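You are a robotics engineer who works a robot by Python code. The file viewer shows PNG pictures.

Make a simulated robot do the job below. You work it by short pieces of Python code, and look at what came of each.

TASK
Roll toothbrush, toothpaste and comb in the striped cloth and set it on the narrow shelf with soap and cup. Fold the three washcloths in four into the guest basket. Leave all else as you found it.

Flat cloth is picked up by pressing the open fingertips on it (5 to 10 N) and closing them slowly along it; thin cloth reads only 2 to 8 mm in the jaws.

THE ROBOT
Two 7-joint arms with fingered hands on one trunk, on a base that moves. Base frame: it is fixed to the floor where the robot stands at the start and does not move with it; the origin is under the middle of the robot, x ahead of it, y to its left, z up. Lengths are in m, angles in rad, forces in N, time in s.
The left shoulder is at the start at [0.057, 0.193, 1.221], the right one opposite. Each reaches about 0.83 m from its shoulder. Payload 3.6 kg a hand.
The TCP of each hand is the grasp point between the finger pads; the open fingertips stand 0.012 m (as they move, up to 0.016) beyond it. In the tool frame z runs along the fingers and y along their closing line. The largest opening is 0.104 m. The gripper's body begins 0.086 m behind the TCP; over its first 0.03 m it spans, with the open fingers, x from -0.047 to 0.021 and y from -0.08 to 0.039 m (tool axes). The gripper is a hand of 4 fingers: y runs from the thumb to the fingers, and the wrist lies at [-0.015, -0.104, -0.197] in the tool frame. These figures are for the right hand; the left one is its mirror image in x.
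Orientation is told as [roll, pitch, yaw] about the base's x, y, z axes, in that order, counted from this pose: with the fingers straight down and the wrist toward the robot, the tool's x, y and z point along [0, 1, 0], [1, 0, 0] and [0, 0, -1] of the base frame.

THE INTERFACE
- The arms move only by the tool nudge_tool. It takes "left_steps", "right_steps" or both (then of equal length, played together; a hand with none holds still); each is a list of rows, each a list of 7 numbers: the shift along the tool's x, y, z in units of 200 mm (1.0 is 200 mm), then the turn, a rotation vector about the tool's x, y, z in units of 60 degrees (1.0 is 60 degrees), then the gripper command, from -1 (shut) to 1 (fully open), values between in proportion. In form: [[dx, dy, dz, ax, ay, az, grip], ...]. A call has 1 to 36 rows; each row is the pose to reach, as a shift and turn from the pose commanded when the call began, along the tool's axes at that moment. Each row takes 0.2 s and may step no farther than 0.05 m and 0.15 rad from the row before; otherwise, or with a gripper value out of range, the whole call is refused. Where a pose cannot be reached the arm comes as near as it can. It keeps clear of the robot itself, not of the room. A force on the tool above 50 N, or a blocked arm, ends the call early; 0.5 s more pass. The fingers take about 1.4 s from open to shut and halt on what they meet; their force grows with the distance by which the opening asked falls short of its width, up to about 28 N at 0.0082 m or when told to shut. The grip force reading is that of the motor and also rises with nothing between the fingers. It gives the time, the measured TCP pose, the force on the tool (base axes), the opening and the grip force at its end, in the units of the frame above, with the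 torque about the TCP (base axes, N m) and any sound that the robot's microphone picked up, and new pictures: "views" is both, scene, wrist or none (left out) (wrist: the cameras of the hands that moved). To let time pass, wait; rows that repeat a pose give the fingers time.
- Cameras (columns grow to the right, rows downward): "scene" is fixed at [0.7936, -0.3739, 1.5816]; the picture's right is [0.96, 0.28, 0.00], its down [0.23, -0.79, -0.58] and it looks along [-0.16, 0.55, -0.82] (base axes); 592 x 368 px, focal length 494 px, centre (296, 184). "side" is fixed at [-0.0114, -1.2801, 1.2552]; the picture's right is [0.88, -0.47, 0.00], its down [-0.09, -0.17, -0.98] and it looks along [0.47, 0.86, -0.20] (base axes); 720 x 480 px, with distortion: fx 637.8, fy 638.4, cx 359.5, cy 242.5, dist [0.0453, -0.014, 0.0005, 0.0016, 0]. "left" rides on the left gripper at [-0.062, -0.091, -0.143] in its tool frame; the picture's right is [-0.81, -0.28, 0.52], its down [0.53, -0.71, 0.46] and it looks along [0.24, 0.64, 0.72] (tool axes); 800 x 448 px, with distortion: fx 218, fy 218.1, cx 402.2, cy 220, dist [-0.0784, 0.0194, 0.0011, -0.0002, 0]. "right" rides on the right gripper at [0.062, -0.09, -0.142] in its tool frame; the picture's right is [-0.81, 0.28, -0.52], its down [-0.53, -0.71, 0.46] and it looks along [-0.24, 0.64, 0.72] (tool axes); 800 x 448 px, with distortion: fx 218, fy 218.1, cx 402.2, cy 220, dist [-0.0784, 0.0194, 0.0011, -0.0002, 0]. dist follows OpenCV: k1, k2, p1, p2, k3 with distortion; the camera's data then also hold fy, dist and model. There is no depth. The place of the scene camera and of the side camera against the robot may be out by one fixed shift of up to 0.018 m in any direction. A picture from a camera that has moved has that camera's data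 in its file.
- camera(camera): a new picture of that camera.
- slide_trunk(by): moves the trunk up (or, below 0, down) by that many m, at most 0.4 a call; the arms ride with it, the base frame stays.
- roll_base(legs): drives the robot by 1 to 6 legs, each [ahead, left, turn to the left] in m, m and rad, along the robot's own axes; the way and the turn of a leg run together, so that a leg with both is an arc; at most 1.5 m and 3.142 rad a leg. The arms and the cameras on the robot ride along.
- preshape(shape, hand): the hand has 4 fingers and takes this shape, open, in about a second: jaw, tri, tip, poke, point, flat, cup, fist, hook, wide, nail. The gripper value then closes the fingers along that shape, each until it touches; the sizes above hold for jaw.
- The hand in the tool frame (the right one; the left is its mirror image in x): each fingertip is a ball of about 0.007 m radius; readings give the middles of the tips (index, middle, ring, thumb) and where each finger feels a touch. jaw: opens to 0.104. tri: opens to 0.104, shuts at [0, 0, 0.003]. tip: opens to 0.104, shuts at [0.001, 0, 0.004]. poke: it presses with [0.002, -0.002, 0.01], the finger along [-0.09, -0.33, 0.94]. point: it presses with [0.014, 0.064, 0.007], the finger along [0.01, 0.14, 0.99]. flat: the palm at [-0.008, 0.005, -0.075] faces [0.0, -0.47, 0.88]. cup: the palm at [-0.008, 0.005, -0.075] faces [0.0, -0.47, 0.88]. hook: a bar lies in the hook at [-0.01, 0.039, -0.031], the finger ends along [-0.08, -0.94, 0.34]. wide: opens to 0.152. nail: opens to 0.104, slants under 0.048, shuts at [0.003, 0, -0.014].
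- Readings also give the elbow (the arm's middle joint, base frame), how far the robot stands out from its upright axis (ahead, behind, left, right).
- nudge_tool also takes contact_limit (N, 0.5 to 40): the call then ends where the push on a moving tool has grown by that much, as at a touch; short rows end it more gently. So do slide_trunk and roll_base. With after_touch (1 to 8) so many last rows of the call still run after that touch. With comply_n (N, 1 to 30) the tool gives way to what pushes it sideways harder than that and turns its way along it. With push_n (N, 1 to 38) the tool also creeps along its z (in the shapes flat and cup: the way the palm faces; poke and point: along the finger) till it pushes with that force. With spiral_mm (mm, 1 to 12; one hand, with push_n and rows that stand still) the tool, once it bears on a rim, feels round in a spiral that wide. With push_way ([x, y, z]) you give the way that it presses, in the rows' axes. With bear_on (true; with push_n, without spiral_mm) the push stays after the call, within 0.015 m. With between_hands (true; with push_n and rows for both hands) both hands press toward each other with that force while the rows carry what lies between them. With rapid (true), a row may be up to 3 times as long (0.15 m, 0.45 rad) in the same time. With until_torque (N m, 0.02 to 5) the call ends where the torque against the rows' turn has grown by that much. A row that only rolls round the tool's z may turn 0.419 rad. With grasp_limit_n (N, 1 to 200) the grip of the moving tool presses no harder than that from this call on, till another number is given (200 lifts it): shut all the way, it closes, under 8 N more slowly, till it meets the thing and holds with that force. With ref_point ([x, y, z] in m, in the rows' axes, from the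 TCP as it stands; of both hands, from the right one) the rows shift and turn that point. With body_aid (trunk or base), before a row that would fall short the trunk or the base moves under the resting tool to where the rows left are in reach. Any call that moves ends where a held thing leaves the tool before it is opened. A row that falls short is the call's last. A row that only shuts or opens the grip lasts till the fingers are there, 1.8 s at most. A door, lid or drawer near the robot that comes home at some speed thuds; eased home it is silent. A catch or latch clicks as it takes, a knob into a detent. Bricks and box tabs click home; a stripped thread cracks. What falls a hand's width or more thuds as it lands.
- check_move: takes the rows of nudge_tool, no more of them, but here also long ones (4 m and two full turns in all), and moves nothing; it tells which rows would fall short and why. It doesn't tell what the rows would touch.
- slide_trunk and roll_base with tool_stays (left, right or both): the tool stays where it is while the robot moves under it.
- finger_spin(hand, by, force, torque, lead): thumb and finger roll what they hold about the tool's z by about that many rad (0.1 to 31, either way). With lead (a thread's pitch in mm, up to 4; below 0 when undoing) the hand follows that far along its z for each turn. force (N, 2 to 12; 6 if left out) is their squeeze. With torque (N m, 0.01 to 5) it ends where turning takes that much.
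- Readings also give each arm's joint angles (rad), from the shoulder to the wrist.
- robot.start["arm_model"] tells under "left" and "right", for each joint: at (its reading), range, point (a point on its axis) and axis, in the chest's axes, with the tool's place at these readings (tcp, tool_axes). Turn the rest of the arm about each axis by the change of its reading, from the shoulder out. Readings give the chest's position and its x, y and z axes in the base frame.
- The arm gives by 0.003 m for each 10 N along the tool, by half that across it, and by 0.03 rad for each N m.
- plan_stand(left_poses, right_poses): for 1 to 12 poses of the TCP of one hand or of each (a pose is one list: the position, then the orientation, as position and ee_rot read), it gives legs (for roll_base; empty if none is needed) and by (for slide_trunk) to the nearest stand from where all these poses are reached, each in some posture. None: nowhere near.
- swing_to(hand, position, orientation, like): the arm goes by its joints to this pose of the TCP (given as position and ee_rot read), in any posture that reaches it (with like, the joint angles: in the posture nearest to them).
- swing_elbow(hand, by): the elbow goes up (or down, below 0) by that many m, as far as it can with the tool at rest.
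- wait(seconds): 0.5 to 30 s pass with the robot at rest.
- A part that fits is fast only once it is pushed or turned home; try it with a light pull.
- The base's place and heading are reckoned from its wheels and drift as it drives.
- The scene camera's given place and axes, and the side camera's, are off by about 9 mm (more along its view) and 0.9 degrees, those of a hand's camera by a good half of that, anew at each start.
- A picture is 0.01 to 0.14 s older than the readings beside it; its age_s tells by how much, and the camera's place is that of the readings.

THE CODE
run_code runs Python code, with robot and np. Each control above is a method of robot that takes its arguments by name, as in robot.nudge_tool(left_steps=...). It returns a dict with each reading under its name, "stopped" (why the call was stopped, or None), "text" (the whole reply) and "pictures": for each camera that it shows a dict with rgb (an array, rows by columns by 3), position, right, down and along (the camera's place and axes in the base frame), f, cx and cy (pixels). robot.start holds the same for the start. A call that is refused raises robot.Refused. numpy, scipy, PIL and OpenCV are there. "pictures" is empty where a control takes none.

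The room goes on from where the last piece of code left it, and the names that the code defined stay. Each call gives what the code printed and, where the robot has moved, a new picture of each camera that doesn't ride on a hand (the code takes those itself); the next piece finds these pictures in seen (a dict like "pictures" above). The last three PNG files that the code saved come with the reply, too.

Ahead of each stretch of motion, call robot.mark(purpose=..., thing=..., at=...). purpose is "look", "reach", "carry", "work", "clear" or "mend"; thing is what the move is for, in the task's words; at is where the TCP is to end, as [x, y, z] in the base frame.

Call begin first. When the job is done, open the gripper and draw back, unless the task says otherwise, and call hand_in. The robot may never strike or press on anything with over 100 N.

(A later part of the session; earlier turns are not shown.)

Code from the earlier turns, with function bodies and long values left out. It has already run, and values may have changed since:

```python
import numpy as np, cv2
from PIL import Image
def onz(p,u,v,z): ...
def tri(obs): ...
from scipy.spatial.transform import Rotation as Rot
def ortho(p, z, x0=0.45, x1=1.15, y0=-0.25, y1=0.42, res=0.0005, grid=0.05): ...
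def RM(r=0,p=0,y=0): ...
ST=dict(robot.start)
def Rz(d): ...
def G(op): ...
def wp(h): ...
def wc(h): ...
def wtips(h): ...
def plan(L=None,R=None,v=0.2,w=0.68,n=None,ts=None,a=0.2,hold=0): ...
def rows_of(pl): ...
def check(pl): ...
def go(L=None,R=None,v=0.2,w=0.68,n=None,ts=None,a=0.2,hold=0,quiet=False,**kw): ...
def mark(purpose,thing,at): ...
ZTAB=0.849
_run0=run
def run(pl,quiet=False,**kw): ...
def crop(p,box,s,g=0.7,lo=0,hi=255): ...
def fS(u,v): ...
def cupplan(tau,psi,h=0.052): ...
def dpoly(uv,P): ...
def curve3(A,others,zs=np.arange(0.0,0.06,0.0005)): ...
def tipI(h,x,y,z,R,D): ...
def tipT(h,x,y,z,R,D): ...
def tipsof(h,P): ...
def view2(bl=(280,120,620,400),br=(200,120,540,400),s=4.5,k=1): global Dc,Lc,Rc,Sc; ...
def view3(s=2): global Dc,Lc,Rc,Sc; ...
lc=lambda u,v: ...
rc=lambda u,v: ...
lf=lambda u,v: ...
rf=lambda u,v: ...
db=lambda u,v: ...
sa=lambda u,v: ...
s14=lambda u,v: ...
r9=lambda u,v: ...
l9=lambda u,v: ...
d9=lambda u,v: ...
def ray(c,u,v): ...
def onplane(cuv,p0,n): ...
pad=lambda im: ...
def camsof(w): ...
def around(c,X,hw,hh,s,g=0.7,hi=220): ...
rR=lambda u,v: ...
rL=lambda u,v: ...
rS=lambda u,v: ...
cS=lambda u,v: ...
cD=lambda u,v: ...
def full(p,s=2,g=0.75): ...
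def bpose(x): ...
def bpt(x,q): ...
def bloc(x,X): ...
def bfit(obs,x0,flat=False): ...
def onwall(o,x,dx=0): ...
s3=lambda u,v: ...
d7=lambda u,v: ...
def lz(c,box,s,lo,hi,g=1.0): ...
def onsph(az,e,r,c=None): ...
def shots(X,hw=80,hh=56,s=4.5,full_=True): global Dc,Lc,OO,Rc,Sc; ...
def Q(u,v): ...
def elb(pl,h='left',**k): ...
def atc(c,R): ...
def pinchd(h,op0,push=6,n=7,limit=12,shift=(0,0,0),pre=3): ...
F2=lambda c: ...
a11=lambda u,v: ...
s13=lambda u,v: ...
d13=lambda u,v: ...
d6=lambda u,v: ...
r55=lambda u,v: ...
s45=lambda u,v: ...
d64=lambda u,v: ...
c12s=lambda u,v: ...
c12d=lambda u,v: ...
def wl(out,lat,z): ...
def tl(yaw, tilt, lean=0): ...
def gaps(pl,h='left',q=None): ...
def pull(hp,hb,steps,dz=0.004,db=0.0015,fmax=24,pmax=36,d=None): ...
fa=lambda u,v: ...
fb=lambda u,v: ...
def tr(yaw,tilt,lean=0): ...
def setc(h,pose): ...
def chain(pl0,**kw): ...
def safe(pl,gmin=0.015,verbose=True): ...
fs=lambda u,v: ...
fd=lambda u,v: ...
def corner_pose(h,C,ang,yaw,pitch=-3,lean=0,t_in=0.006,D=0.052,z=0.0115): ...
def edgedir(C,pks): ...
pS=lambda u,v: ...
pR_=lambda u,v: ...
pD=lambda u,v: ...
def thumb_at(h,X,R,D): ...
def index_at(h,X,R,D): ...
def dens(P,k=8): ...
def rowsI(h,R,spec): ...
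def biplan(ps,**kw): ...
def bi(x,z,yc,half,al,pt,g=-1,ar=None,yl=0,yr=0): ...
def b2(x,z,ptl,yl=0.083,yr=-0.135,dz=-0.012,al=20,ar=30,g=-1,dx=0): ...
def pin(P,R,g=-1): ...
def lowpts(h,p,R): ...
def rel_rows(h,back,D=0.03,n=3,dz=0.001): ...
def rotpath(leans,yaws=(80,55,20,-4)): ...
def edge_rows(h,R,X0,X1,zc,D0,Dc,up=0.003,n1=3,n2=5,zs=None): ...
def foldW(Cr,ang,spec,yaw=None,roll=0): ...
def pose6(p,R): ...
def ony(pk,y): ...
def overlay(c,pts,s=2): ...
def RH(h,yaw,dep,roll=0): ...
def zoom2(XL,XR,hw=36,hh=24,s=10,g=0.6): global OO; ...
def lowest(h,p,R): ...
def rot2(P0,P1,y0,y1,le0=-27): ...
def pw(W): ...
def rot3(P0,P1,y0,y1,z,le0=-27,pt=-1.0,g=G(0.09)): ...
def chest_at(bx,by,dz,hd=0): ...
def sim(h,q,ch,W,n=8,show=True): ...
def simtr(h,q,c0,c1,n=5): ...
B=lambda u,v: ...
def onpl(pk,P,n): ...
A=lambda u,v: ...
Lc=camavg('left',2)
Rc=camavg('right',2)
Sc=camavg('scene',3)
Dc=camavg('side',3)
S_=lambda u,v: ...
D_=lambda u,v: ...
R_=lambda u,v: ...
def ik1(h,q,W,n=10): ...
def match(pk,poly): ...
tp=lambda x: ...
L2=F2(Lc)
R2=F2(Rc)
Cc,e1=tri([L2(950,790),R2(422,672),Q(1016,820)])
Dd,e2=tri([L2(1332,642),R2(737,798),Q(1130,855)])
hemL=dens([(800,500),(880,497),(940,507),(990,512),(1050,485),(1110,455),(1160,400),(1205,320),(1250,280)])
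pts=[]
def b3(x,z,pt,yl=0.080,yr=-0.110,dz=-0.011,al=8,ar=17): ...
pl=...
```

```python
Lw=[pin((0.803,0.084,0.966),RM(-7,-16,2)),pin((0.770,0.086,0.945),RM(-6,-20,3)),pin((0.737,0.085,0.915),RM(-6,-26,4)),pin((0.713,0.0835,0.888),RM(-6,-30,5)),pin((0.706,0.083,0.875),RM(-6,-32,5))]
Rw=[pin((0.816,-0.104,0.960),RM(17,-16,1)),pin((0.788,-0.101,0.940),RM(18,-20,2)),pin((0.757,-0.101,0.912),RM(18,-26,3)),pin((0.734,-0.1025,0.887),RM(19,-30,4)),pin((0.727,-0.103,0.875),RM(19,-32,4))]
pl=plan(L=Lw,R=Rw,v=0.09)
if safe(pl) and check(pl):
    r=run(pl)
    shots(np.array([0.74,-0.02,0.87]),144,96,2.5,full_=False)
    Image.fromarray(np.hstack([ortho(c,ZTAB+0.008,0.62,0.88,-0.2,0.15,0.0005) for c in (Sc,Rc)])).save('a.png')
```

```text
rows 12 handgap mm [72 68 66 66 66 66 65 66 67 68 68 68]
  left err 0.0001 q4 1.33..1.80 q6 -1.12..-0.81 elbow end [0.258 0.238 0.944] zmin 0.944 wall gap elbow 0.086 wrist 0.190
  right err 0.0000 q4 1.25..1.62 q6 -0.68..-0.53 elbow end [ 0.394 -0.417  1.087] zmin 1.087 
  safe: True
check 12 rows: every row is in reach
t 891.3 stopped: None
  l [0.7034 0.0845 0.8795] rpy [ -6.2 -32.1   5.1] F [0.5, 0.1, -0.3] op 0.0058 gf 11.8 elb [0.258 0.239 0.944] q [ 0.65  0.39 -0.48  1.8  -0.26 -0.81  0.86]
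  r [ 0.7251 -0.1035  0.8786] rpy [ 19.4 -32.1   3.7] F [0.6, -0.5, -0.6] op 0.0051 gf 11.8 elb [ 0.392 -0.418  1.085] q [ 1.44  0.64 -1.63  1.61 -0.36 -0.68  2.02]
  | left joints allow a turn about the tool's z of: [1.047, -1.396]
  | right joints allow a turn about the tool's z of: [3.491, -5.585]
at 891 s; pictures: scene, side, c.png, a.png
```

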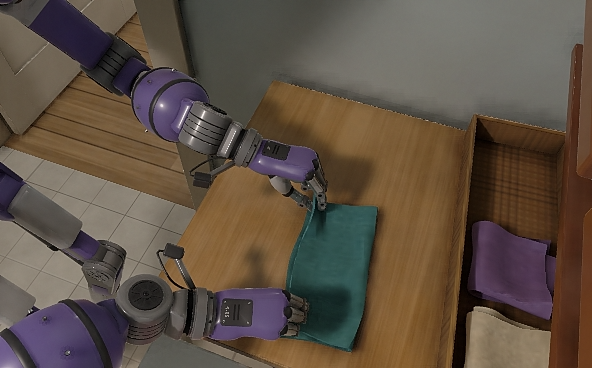

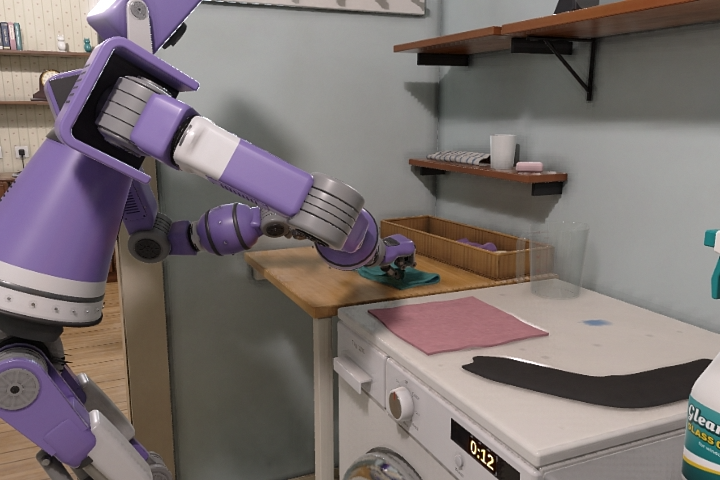

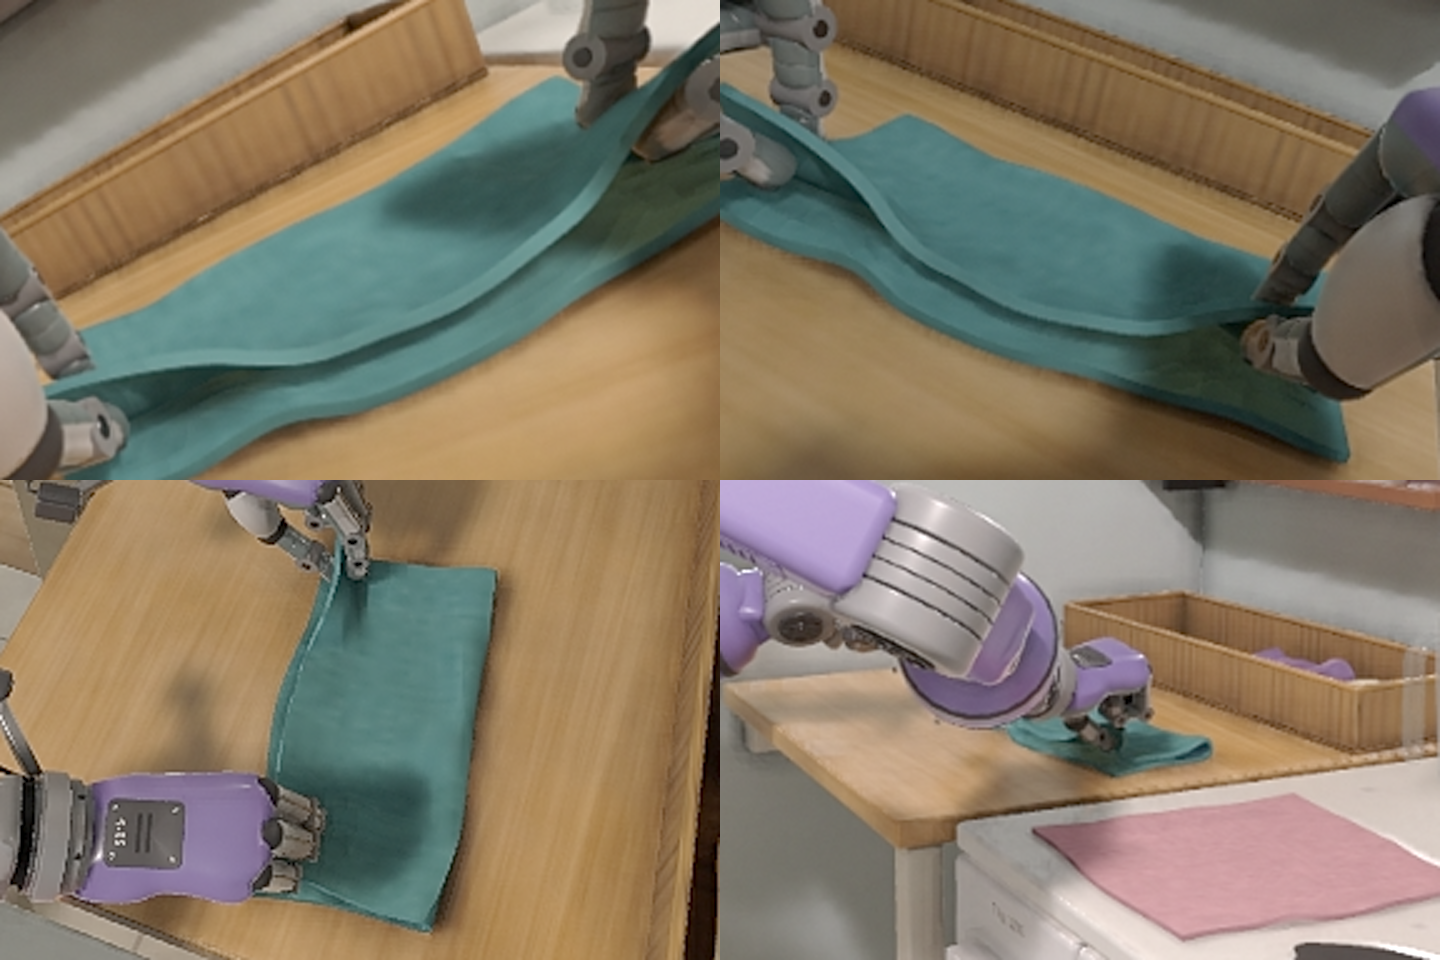

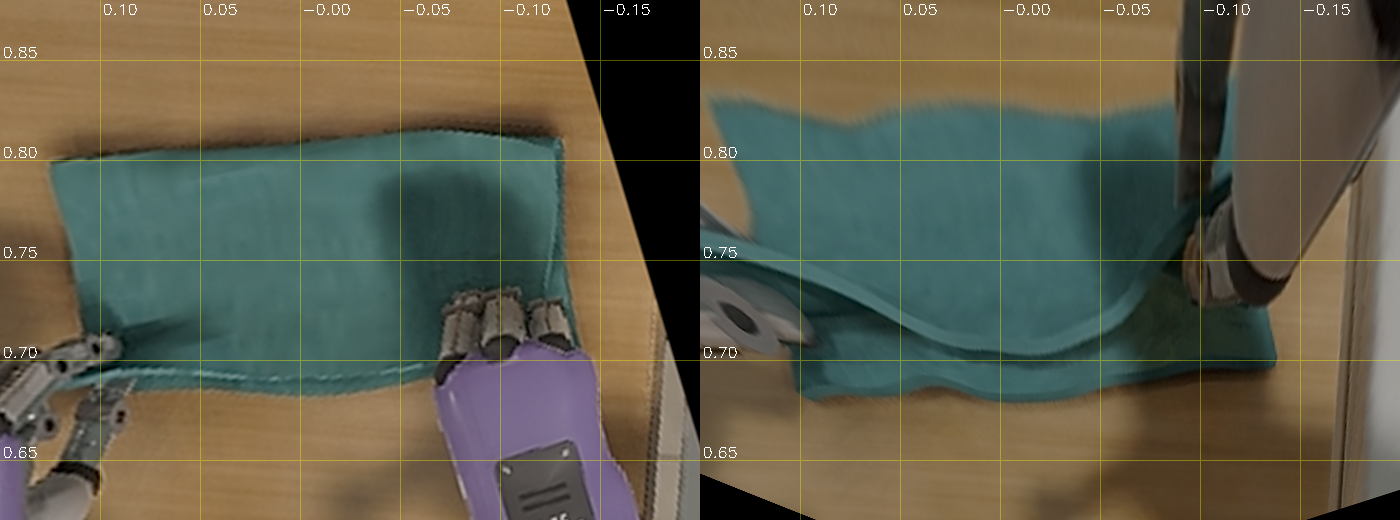

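```python
pl0={'left':rel_rows('left',[-0.012,0.002,0],dz=-0.002),'right':rel_rows('right',[-0.014,-0.002,0],dz=-0.002)}
pL=wc('left')[0]; pR_=wc('right')[0]
RV=Rz(94)@Rot.from_euler('y',-1.0,degrees=True).as_matrix()@RM(-27,0,0); PR=np.array([0.750,-0.016,0.867])
Lw=[(pL+[-0.029,0.006,0.008],RM(-6,-32,5),G(0.025)),(pL+[-0.042,0.02,0.042],RM(-2,-30,8),G(0.03)),(np.array([0.685,0.15,0.96]),RM(5,-28,14),G(0.03)),(np.array([0.73,0.205,0.98]),RM(8,-27,20),G(0.035))]
Rw=[(pR_+[-0.032,-0.005,0.008],RM(19,-32,4),G(0.025)),(pR_+[-0.036,-0.002,0.047],RM(17,-26,15),G(0.04)),(np.array([0.722,-0.06,0.942]),RM(-6,-12,56),G(0.07)),(PR+[-0.003,0,0.04],RV,G(0.09))]
pl=chain(pl0,L=Lw,R=Rw,v=0.14)
if safe(pl) and check(pl):
    mark('clear','teal washcloth',Rw[-1][0])
    r=run(pl)
    shots(np.array([0.75,-0.015,0.86]),hw=130,hh=90,s=2.8,full_=False)
    Image.fromarray(np.hstack([ortho(c,0.858,0.64,0.86,-0.17,0.15,0.0005) for c in (Lc,Rc)])).save('a.png')
```

```text
rows 23 handgap mm [ 68  70  72  72  74  76  81  98 107 107 106 104 101  99  99 101 104 100
  93  87  85  84  84]
  left err 0.0001 q4 1.79..2.06 q6 -1.38..-0.80 elbow end [0.328 0.245 0.983] zmin 0.943 wall gap elbow 0.082 wrist 0.188
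  right err 0.0002 q4 1.06..1.82 q6 -0.75..0.35 elbow end [ 0.476 -0.262  1.246] zmin 1.087 
  safe: True
check 23 rows: every row is in reach
t 896.3 stopped: None
  l [0.7292 0.2046 0.9786] rpy [  7.7 -27.3  20.1] F [0.9, 0.3, -0.1] op 0.0313 gf 0.0 elb [0.328 0.241 0.979] q [ 0.9   0.39 -0.38  1.82 -0.27 -1.36  0.68]
  r [ 0.7477 -0.0147  0.9072] rpy [-26.9  -1.   93.9] F [0.6, -1.0, -0.1] op 0.0943 gf 0.1 elb [ 0.476 -0.278  1.227] q [ 2.05  0.14 -2.31  1.05 -0.25  0.36  1.39]
  | left joints allow a turn about the tool's z of: [3.84, -2.793]
  | right joints allow a turn about the tool's z of: [2.269, -0.698]
at 896 s; pictures: scene, side, c.png, a.png
```

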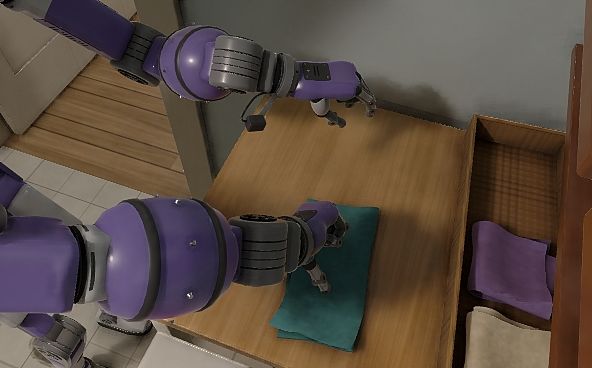

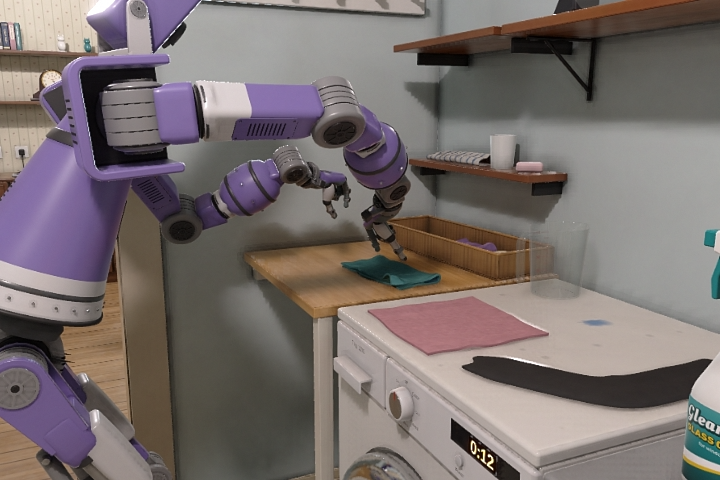

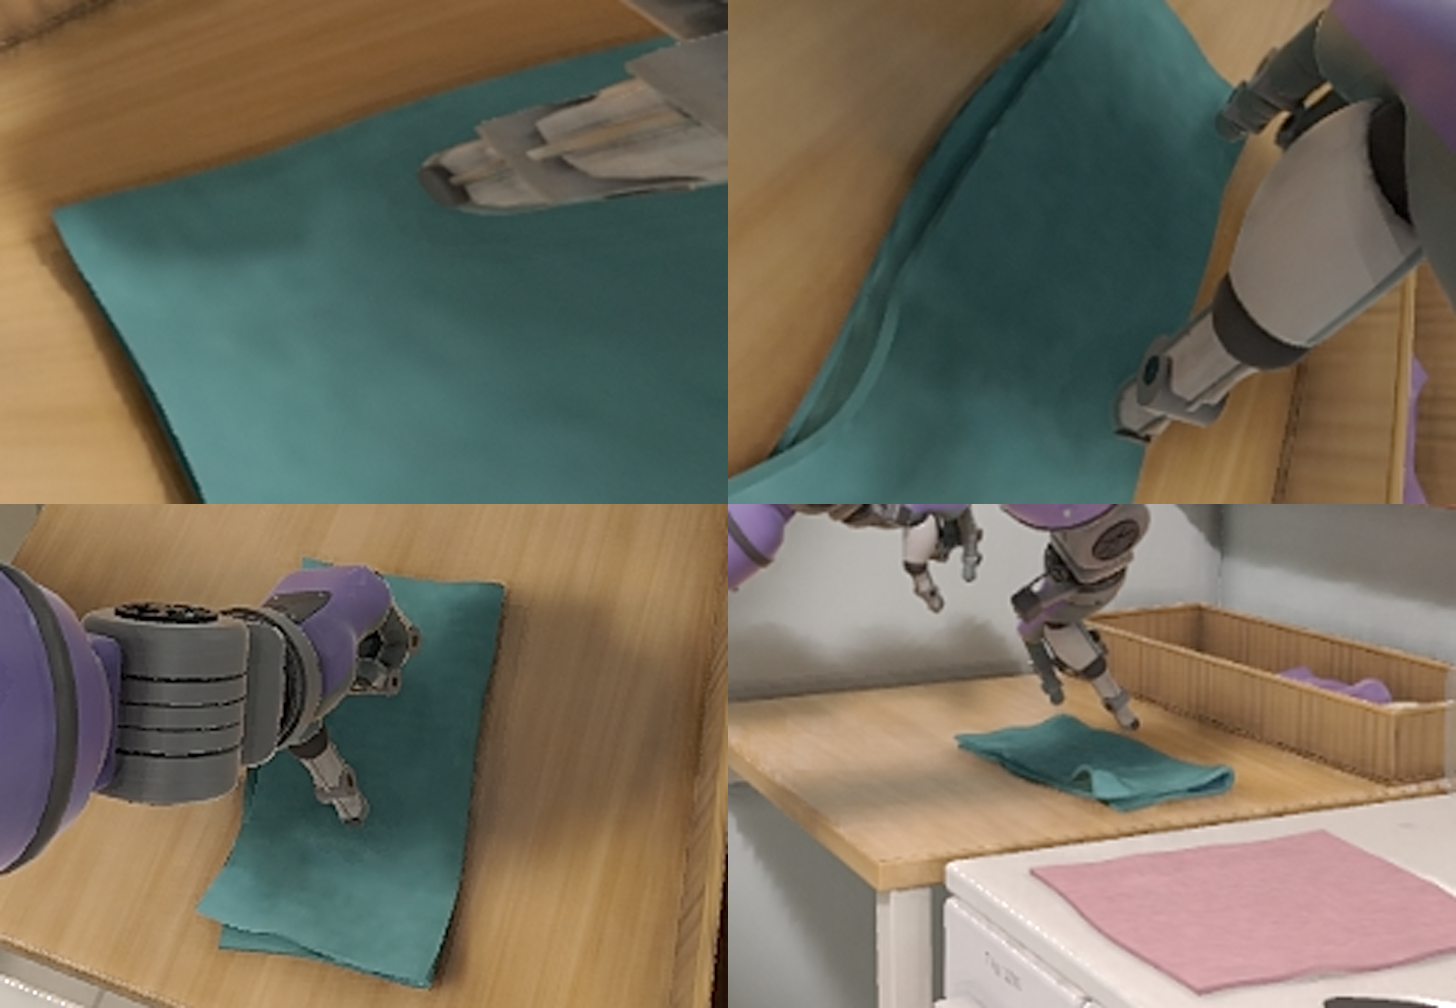

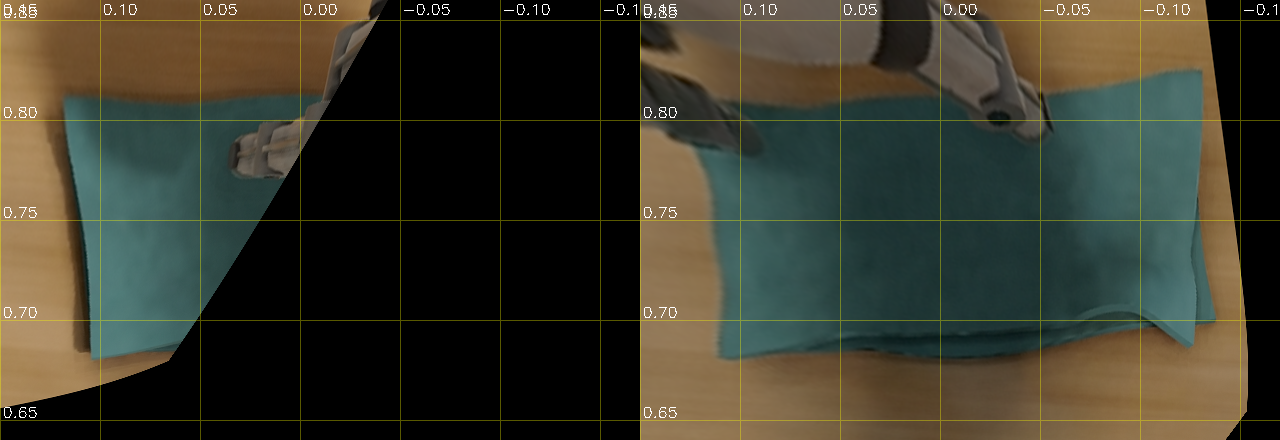

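```python
PR=np.array([0.7495,-0.012,0.867])
mark('work','teal washcloth: turn the strip and slide its end to the edge',(0.604,-0.035,0.865))
r=go(R=[(PR+[0,0,0.011],RV,G(0.09))],v=0.12,quiet=True)
r=go(R=[(PR+[0,0,-0.0018],RV,G(0.09))],n=4,a=0,contact_limit=3.5); print(wtips('right')[[0,3]].round(4))
z=0.8652
W=rot3(PR[:2],(0.604,-0.035),94,-1,z)
pl=plan(R=W,v=0.07,w=0.38)
pl['right']=[(np.r_[p[:2],z],R,g) for p,R,g in pl['right']]
if 0.862<wp('right')[0][2]<0.869 and safe(pl) and check(pl):
    r=run(pl); print(wtips('right')[[0,3]].round(4))
    shots((0.60,-0.035,0.86),hw=130,hh=90,s=2.8,full_=False)
    Image.fromarray(np.hstack([ortho(Rc,0.858,0.45,0.77,-0.14,0.07,0.0004),ortho(Sc,0.858,0.45,0.77,-0.14,0.07,0.0004)])).save('a.png')
```

```text
t 898.8 stopped: stopped in row 4 (right hand): the force on the tool changed by as much as was asked; the commanded pose now lies on the row's line, as far along as the tool got
  r [ 0.7508 -0.0121  0.8683] rpy [-27.   -1.1  93.9] F [0.0, -0.3, 4.7] op 0.0381 gf 11.8 elb [ 0.472 -0.272  1.189] q [ 1.92  0.13 -2.22  0.93 -0.37  0.38  1.4 ]
  | right joints allow a turn about the tool's z of: [2.618, -0.524]
  | stopped in row 4 (right hand): the force on the tool changed by as much as was asked; the commanded pose now lies on the row's line, as far along as the tool got
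[[ 0.7517  0.0203  0.8621]
 [ 0.7564 -0.0471  0.8632]]
rows 32 handgap mm [105 103 100  95  89  84  80  77  74  72  68  64  60  57  55  54  53  54
  54  53  53  52  52  52  53  55  57  59  58  58  58  58]
  right err 0.0002 q4 0.93..1.75 q6 -1.01..0.38 elbow end [ 0.471 -0.231  1.272] zmin 1.187 
  safe: True
check 32 rows: every row is in reach
t 906.0 stopped: None
  r [ 0.6061 -0.0335  0.867 ] rpy [-4.  -1.1 -0.7] F [1.0, -0.1, 6.2] op 0.0152 gf 1.0 elb [ 0.462 -0.308  1.148] q [ 1.75  0.27 -1.84  1.74  0.62 -1.4   1.69]
  | right joints allow a turn about the tool's z of: [1.222, -1.047]
[[ 0.6224 -0.0341  0.864 ]
 [ 0.593  -0.0345  0.8636]]
at 906 s; pictures: scene, side, c.png, a.png
```

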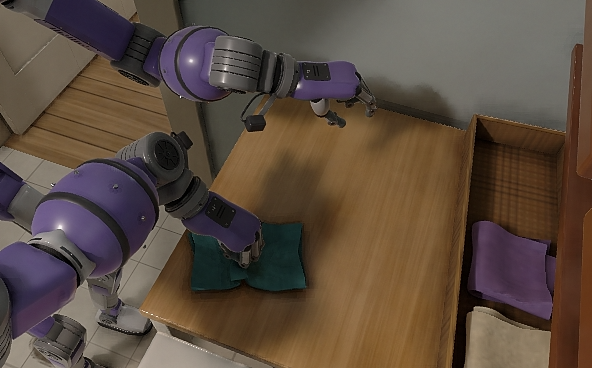

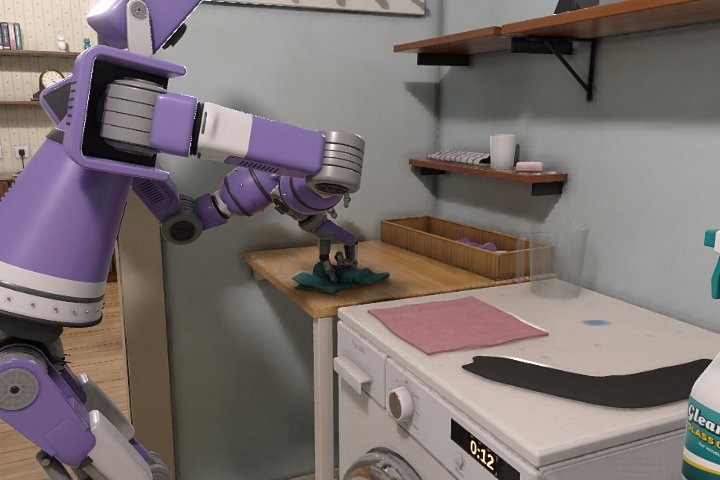

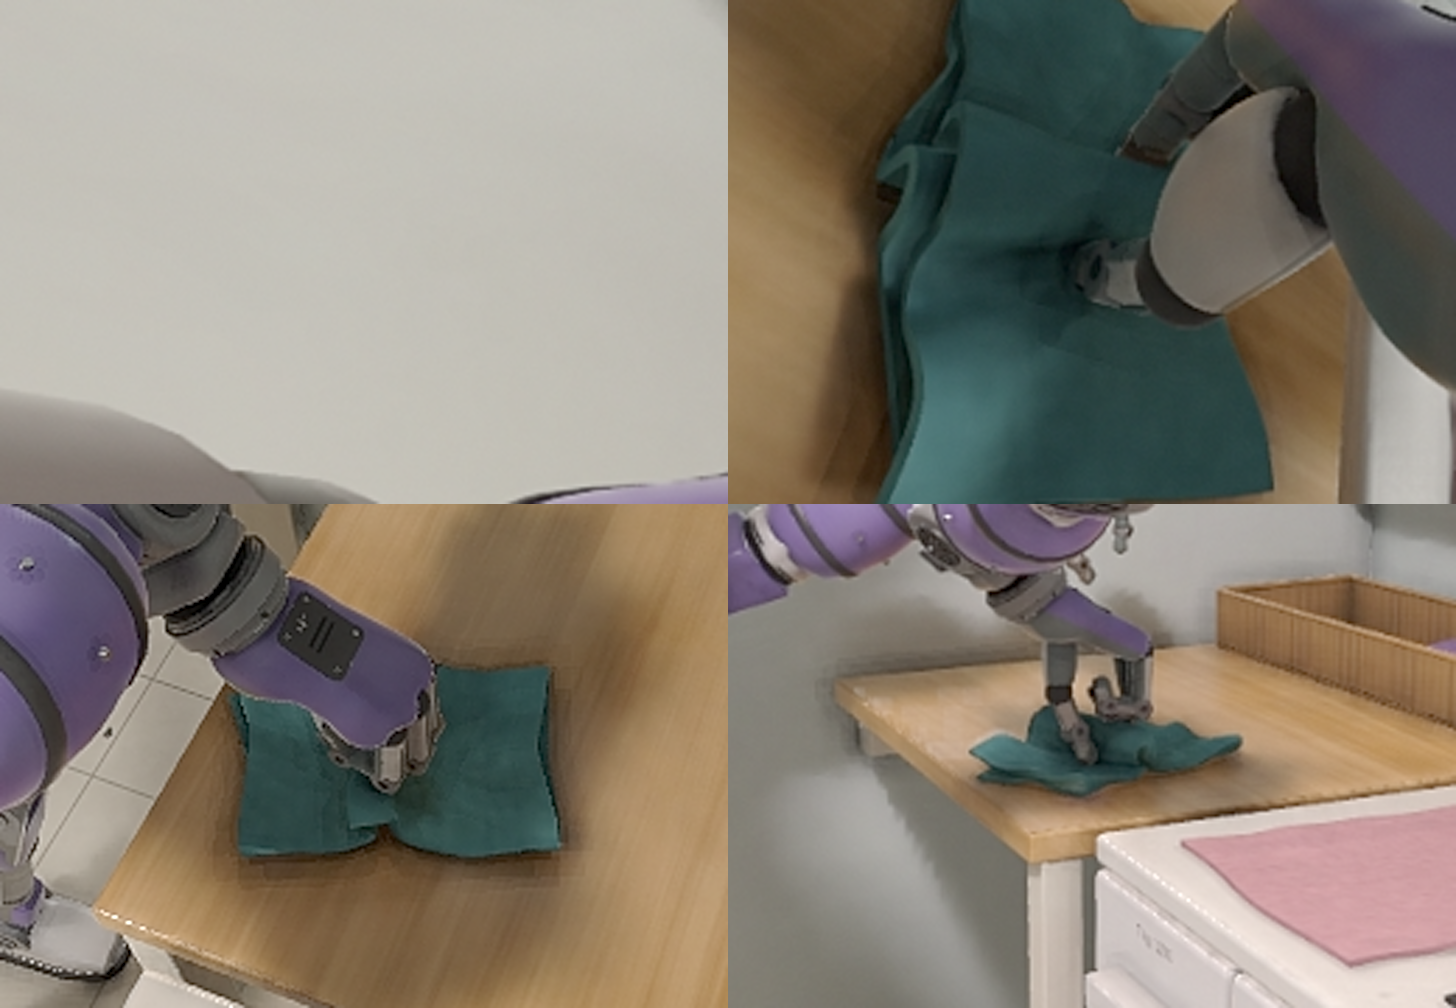

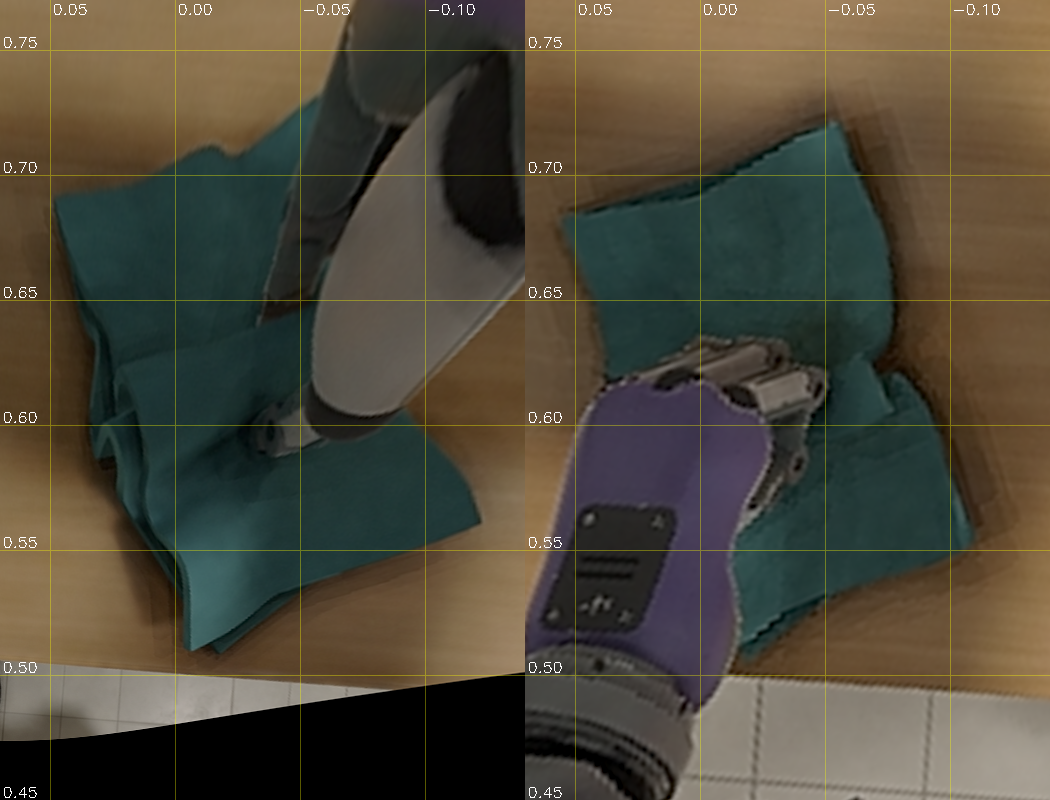

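```python
import inspect, linecache
shots(np.array([0.61,-0.03,0.855]),hw=110,hh=76,s=3.5)
print(wp('right'), wtips('right'), ST['right_opening'], ST['right_ft_force'], ST['right_shape'])
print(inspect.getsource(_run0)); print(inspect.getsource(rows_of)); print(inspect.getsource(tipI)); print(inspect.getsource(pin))
names=[k for k in linecache.cache if k.startswith('code')]
print(names[-6:])
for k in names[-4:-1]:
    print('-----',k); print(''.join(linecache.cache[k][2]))
```

```text
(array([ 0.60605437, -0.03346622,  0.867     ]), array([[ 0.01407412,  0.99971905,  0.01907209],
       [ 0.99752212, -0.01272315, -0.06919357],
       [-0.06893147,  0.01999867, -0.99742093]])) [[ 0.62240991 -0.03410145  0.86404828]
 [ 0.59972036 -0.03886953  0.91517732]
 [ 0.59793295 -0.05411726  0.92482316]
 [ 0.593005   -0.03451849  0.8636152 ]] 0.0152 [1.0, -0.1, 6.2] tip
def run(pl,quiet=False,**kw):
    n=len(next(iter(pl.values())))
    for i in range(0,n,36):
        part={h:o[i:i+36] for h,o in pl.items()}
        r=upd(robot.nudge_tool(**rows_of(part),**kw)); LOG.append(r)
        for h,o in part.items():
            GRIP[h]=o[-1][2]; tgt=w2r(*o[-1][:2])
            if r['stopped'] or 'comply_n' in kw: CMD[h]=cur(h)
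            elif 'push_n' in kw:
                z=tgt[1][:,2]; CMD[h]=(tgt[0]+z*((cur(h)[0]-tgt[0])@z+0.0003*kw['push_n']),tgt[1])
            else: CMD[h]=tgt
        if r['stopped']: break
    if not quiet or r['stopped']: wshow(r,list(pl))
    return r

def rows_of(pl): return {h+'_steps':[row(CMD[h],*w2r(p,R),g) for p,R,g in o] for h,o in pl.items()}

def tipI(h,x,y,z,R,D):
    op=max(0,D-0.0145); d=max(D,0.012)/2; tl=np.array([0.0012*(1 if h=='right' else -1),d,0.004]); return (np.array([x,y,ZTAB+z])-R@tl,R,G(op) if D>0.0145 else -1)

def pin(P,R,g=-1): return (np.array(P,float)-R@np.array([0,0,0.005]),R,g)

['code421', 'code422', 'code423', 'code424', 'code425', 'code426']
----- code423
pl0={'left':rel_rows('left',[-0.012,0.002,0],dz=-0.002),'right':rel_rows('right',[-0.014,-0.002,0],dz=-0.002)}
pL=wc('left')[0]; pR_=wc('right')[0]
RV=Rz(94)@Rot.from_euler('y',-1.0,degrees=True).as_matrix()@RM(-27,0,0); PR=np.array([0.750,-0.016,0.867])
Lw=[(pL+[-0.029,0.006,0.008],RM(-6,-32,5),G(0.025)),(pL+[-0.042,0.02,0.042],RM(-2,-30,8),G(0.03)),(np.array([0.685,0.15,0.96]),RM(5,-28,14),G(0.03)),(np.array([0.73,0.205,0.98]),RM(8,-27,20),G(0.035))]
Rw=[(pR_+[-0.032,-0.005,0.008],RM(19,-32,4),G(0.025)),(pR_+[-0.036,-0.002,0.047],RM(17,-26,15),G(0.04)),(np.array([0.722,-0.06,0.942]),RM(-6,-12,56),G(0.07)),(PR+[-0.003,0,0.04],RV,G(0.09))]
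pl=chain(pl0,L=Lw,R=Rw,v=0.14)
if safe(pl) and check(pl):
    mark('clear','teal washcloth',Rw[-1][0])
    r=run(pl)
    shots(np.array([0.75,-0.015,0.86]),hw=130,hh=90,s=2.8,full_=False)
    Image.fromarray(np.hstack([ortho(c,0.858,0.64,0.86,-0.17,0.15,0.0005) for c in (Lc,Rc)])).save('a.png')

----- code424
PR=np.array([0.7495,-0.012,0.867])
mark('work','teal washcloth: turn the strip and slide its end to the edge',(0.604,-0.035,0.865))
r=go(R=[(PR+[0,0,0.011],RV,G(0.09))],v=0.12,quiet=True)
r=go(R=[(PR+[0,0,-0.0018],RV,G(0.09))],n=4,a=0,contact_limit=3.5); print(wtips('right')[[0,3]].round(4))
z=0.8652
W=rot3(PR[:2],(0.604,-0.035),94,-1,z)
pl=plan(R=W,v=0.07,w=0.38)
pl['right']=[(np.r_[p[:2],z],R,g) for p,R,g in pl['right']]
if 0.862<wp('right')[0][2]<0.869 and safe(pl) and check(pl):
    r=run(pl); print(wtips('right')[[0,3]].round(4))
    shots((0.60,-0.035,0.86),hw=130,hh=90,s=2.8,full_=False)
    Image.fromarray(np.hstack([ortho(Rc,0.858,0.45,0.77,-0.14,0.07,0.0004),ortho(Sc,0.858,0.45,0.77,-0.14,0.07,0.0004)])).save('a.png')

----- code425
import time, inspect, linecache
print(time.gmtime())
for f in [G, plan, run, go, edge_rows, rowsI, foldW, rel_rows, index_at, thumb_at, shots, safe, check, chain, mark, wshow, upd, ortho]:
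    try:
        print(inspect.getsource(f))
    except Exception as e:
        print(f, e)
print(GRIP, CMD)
at 906 s; pictures: c.png, a.png, b.png
```

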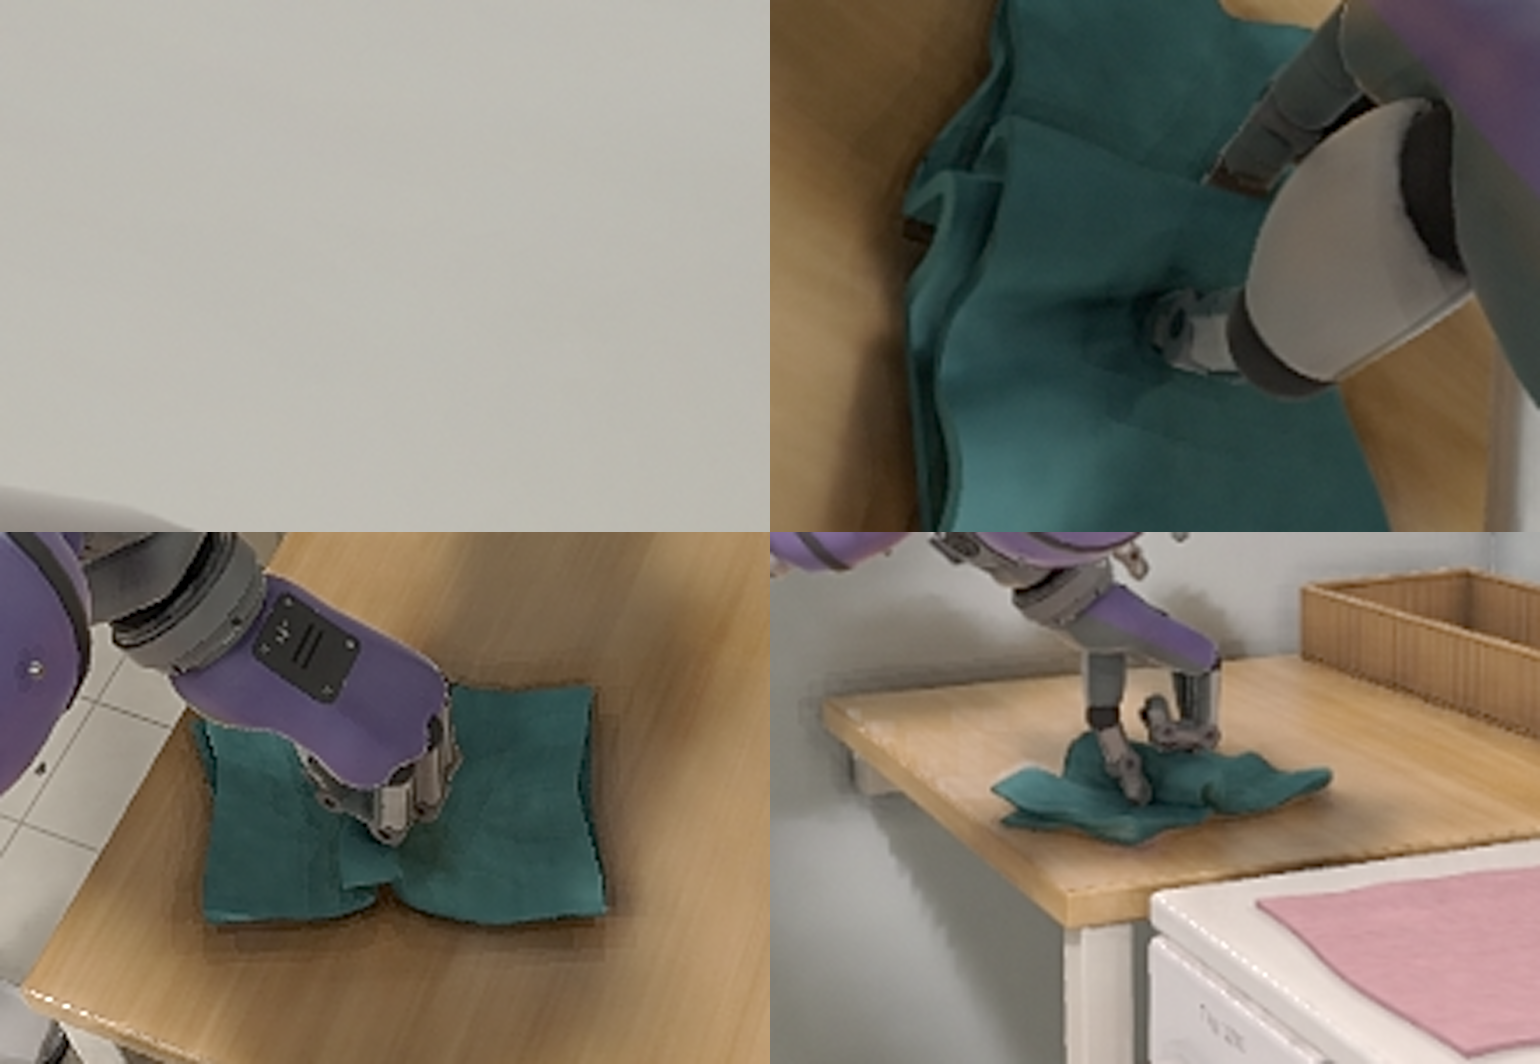

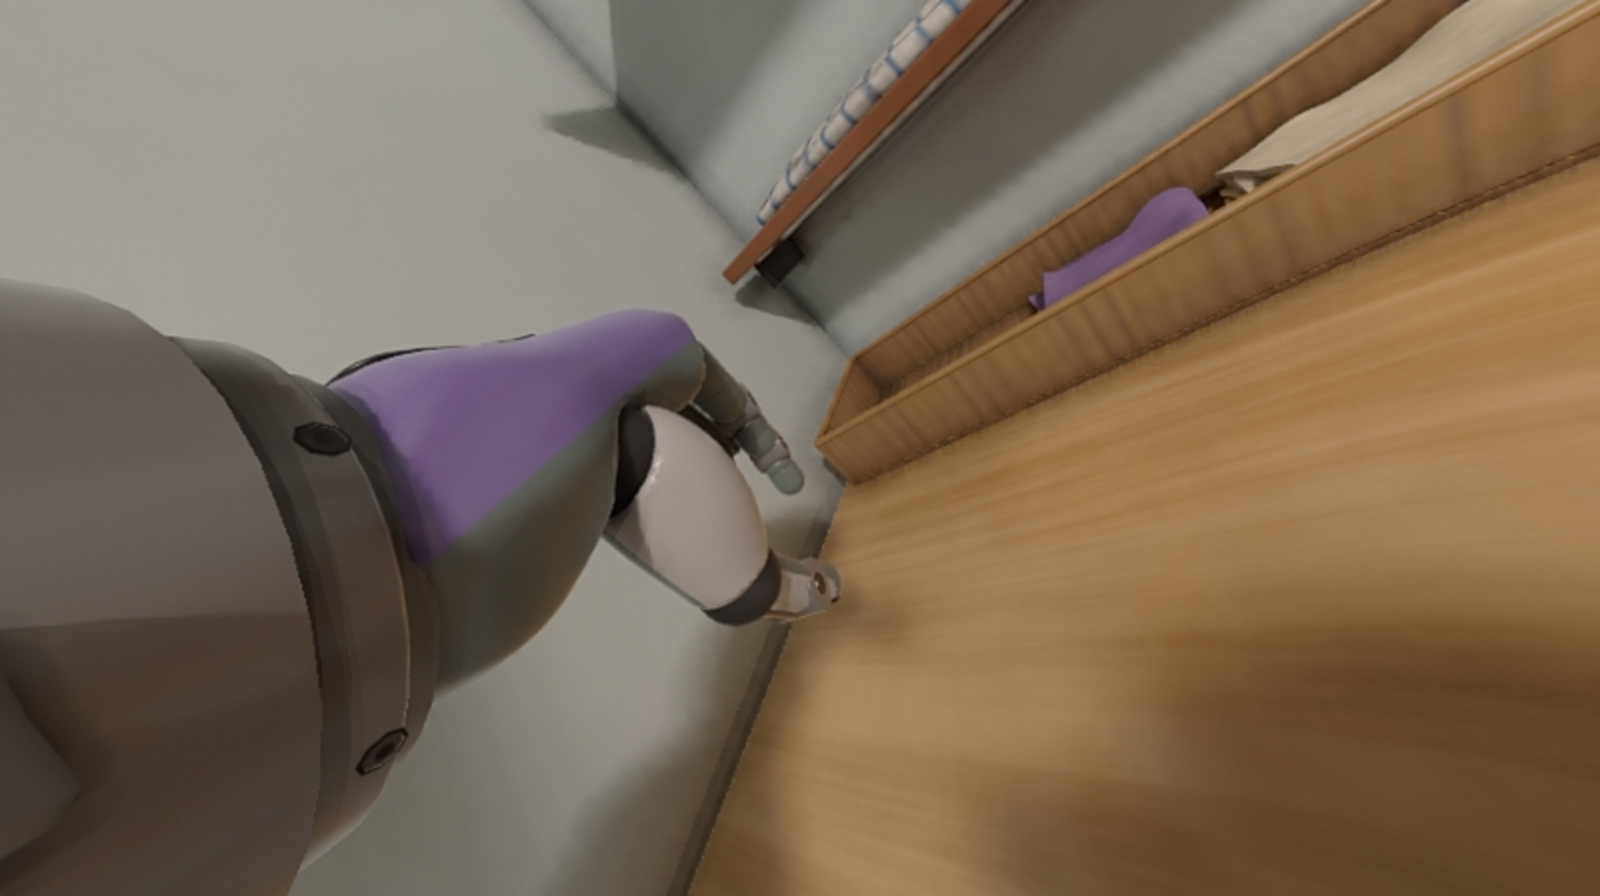

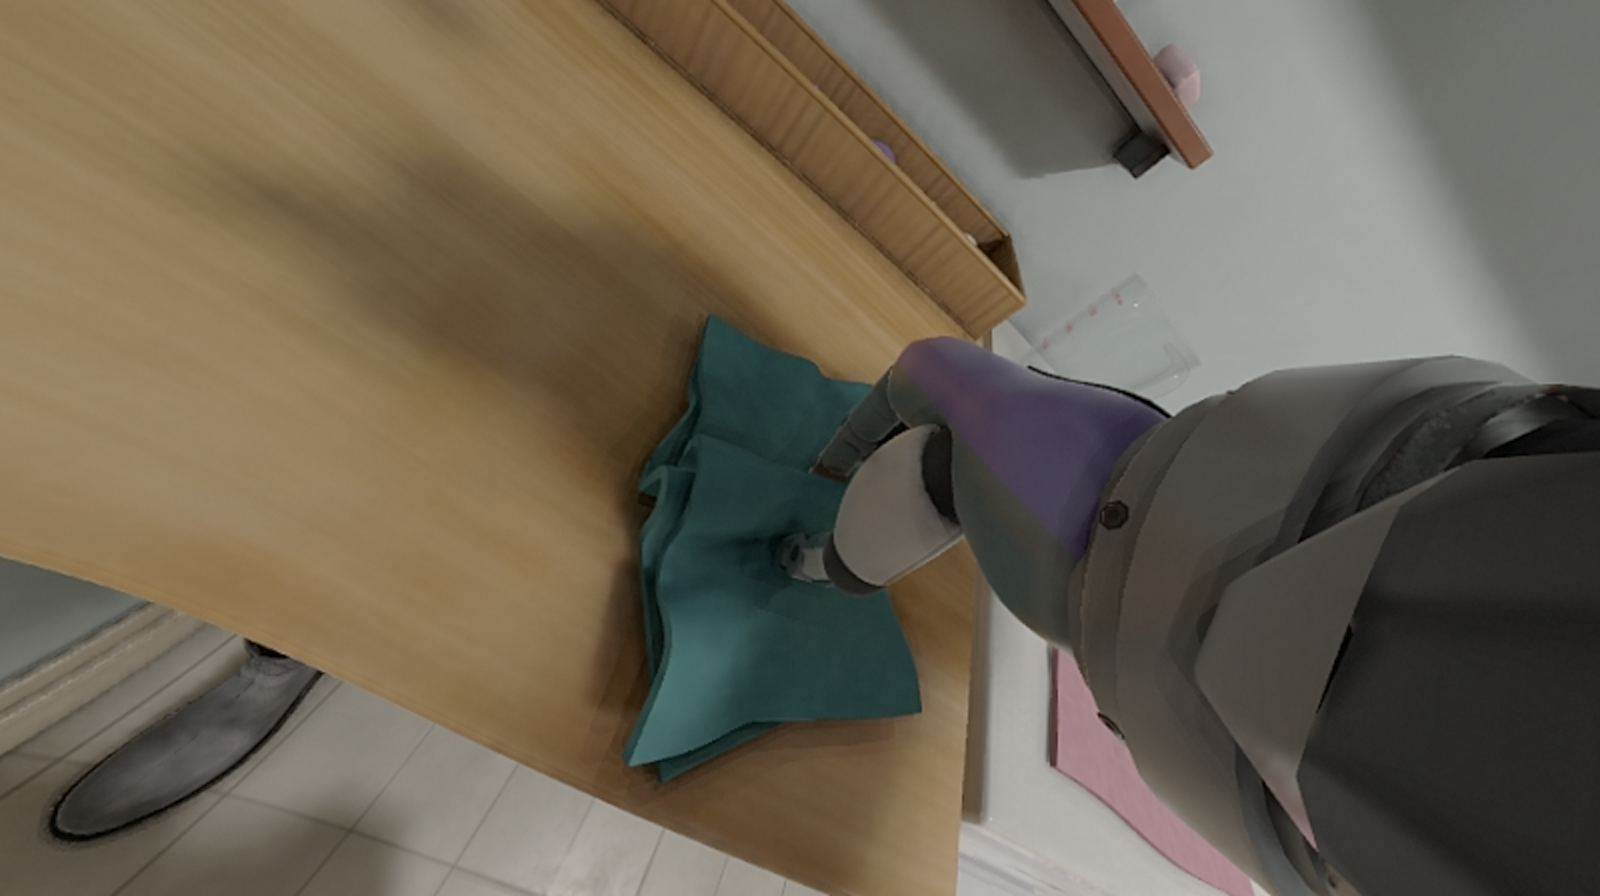

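```python
p,R=wc('right')
mark('mend','teal washcloth: draw the pleat out',p)
pl={'right':[(p,R,1.0)]*2}
r=run(pl,push_n=5,push_way=[float(x) for x in R.T@[0,0,-1.]]); print(wtips('right').round(4))
shots(np.array([0.61,-0.03,0.855]),hw=130,hh=90,s=2.8,full_=False)
Image.fromarray(np.hstack([ortho(Rc,0.858,0.45,0.79,-0.14,0.09,0.0004),ortho(Sc,0.858,0.45,0.79,-0.14,0.09,0.0004)])).save('a.png')
```

```text
t 907.7 stopped: None
  r [ 0.6047 -0.0334  0.8638] rpy [-4.  -0.9 -1. ] F [0.7, -0.4, 4.9] op 0.1028 gf 0.0 elb [ 0.462 -0.311  1.145] q [ 1.75  0.27 -1.84  1.74  0.62 -1.4   1.69]
  | left_mean force: [0.26, -0.19, 0.14]
  | right_mean force: [0.15, 0.0, 2.01]
  | right joints allow a turn about the tool's z of: [1.222, -1.047]
[[ 0.6642 -0.0341  0.8628]
 [ 0.6005 -0.0393  0.9109]
 [ 0.5962 -0.0556  0.9203]
 [ 0.5396 -0.0317  0.8636]]
Traceback (most recent call last):
  File "code159", line 5, in shots
    Lc=camavg('left',2); Rc=camavg('right',2); Sc=camavg('scene',3); Dc=camavg('side',2); OO={}
  File "code82", line 2, in camavg
    ps=[cam(n) for i in range(k)]; q=dict(ps[0]); q['rgb']=np.mean([p['rgb'].astype('f4') for p in ps],0); return q
        ~~~^^^
  File "code12", line 18, in cam
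    p=robot.camera(camera=n)['pictures'][n]; q=wcam(p,n); q['raw']=p; return q
                                               ~~~~^^^^^
  File "code12", line 13, in wcam
    x=CAL['x']; i=names.index(n)
                  ~~~~~~~~~~~^^^
ValueError: 'left' is not in list
at 908 s; pictures: scene, side
```

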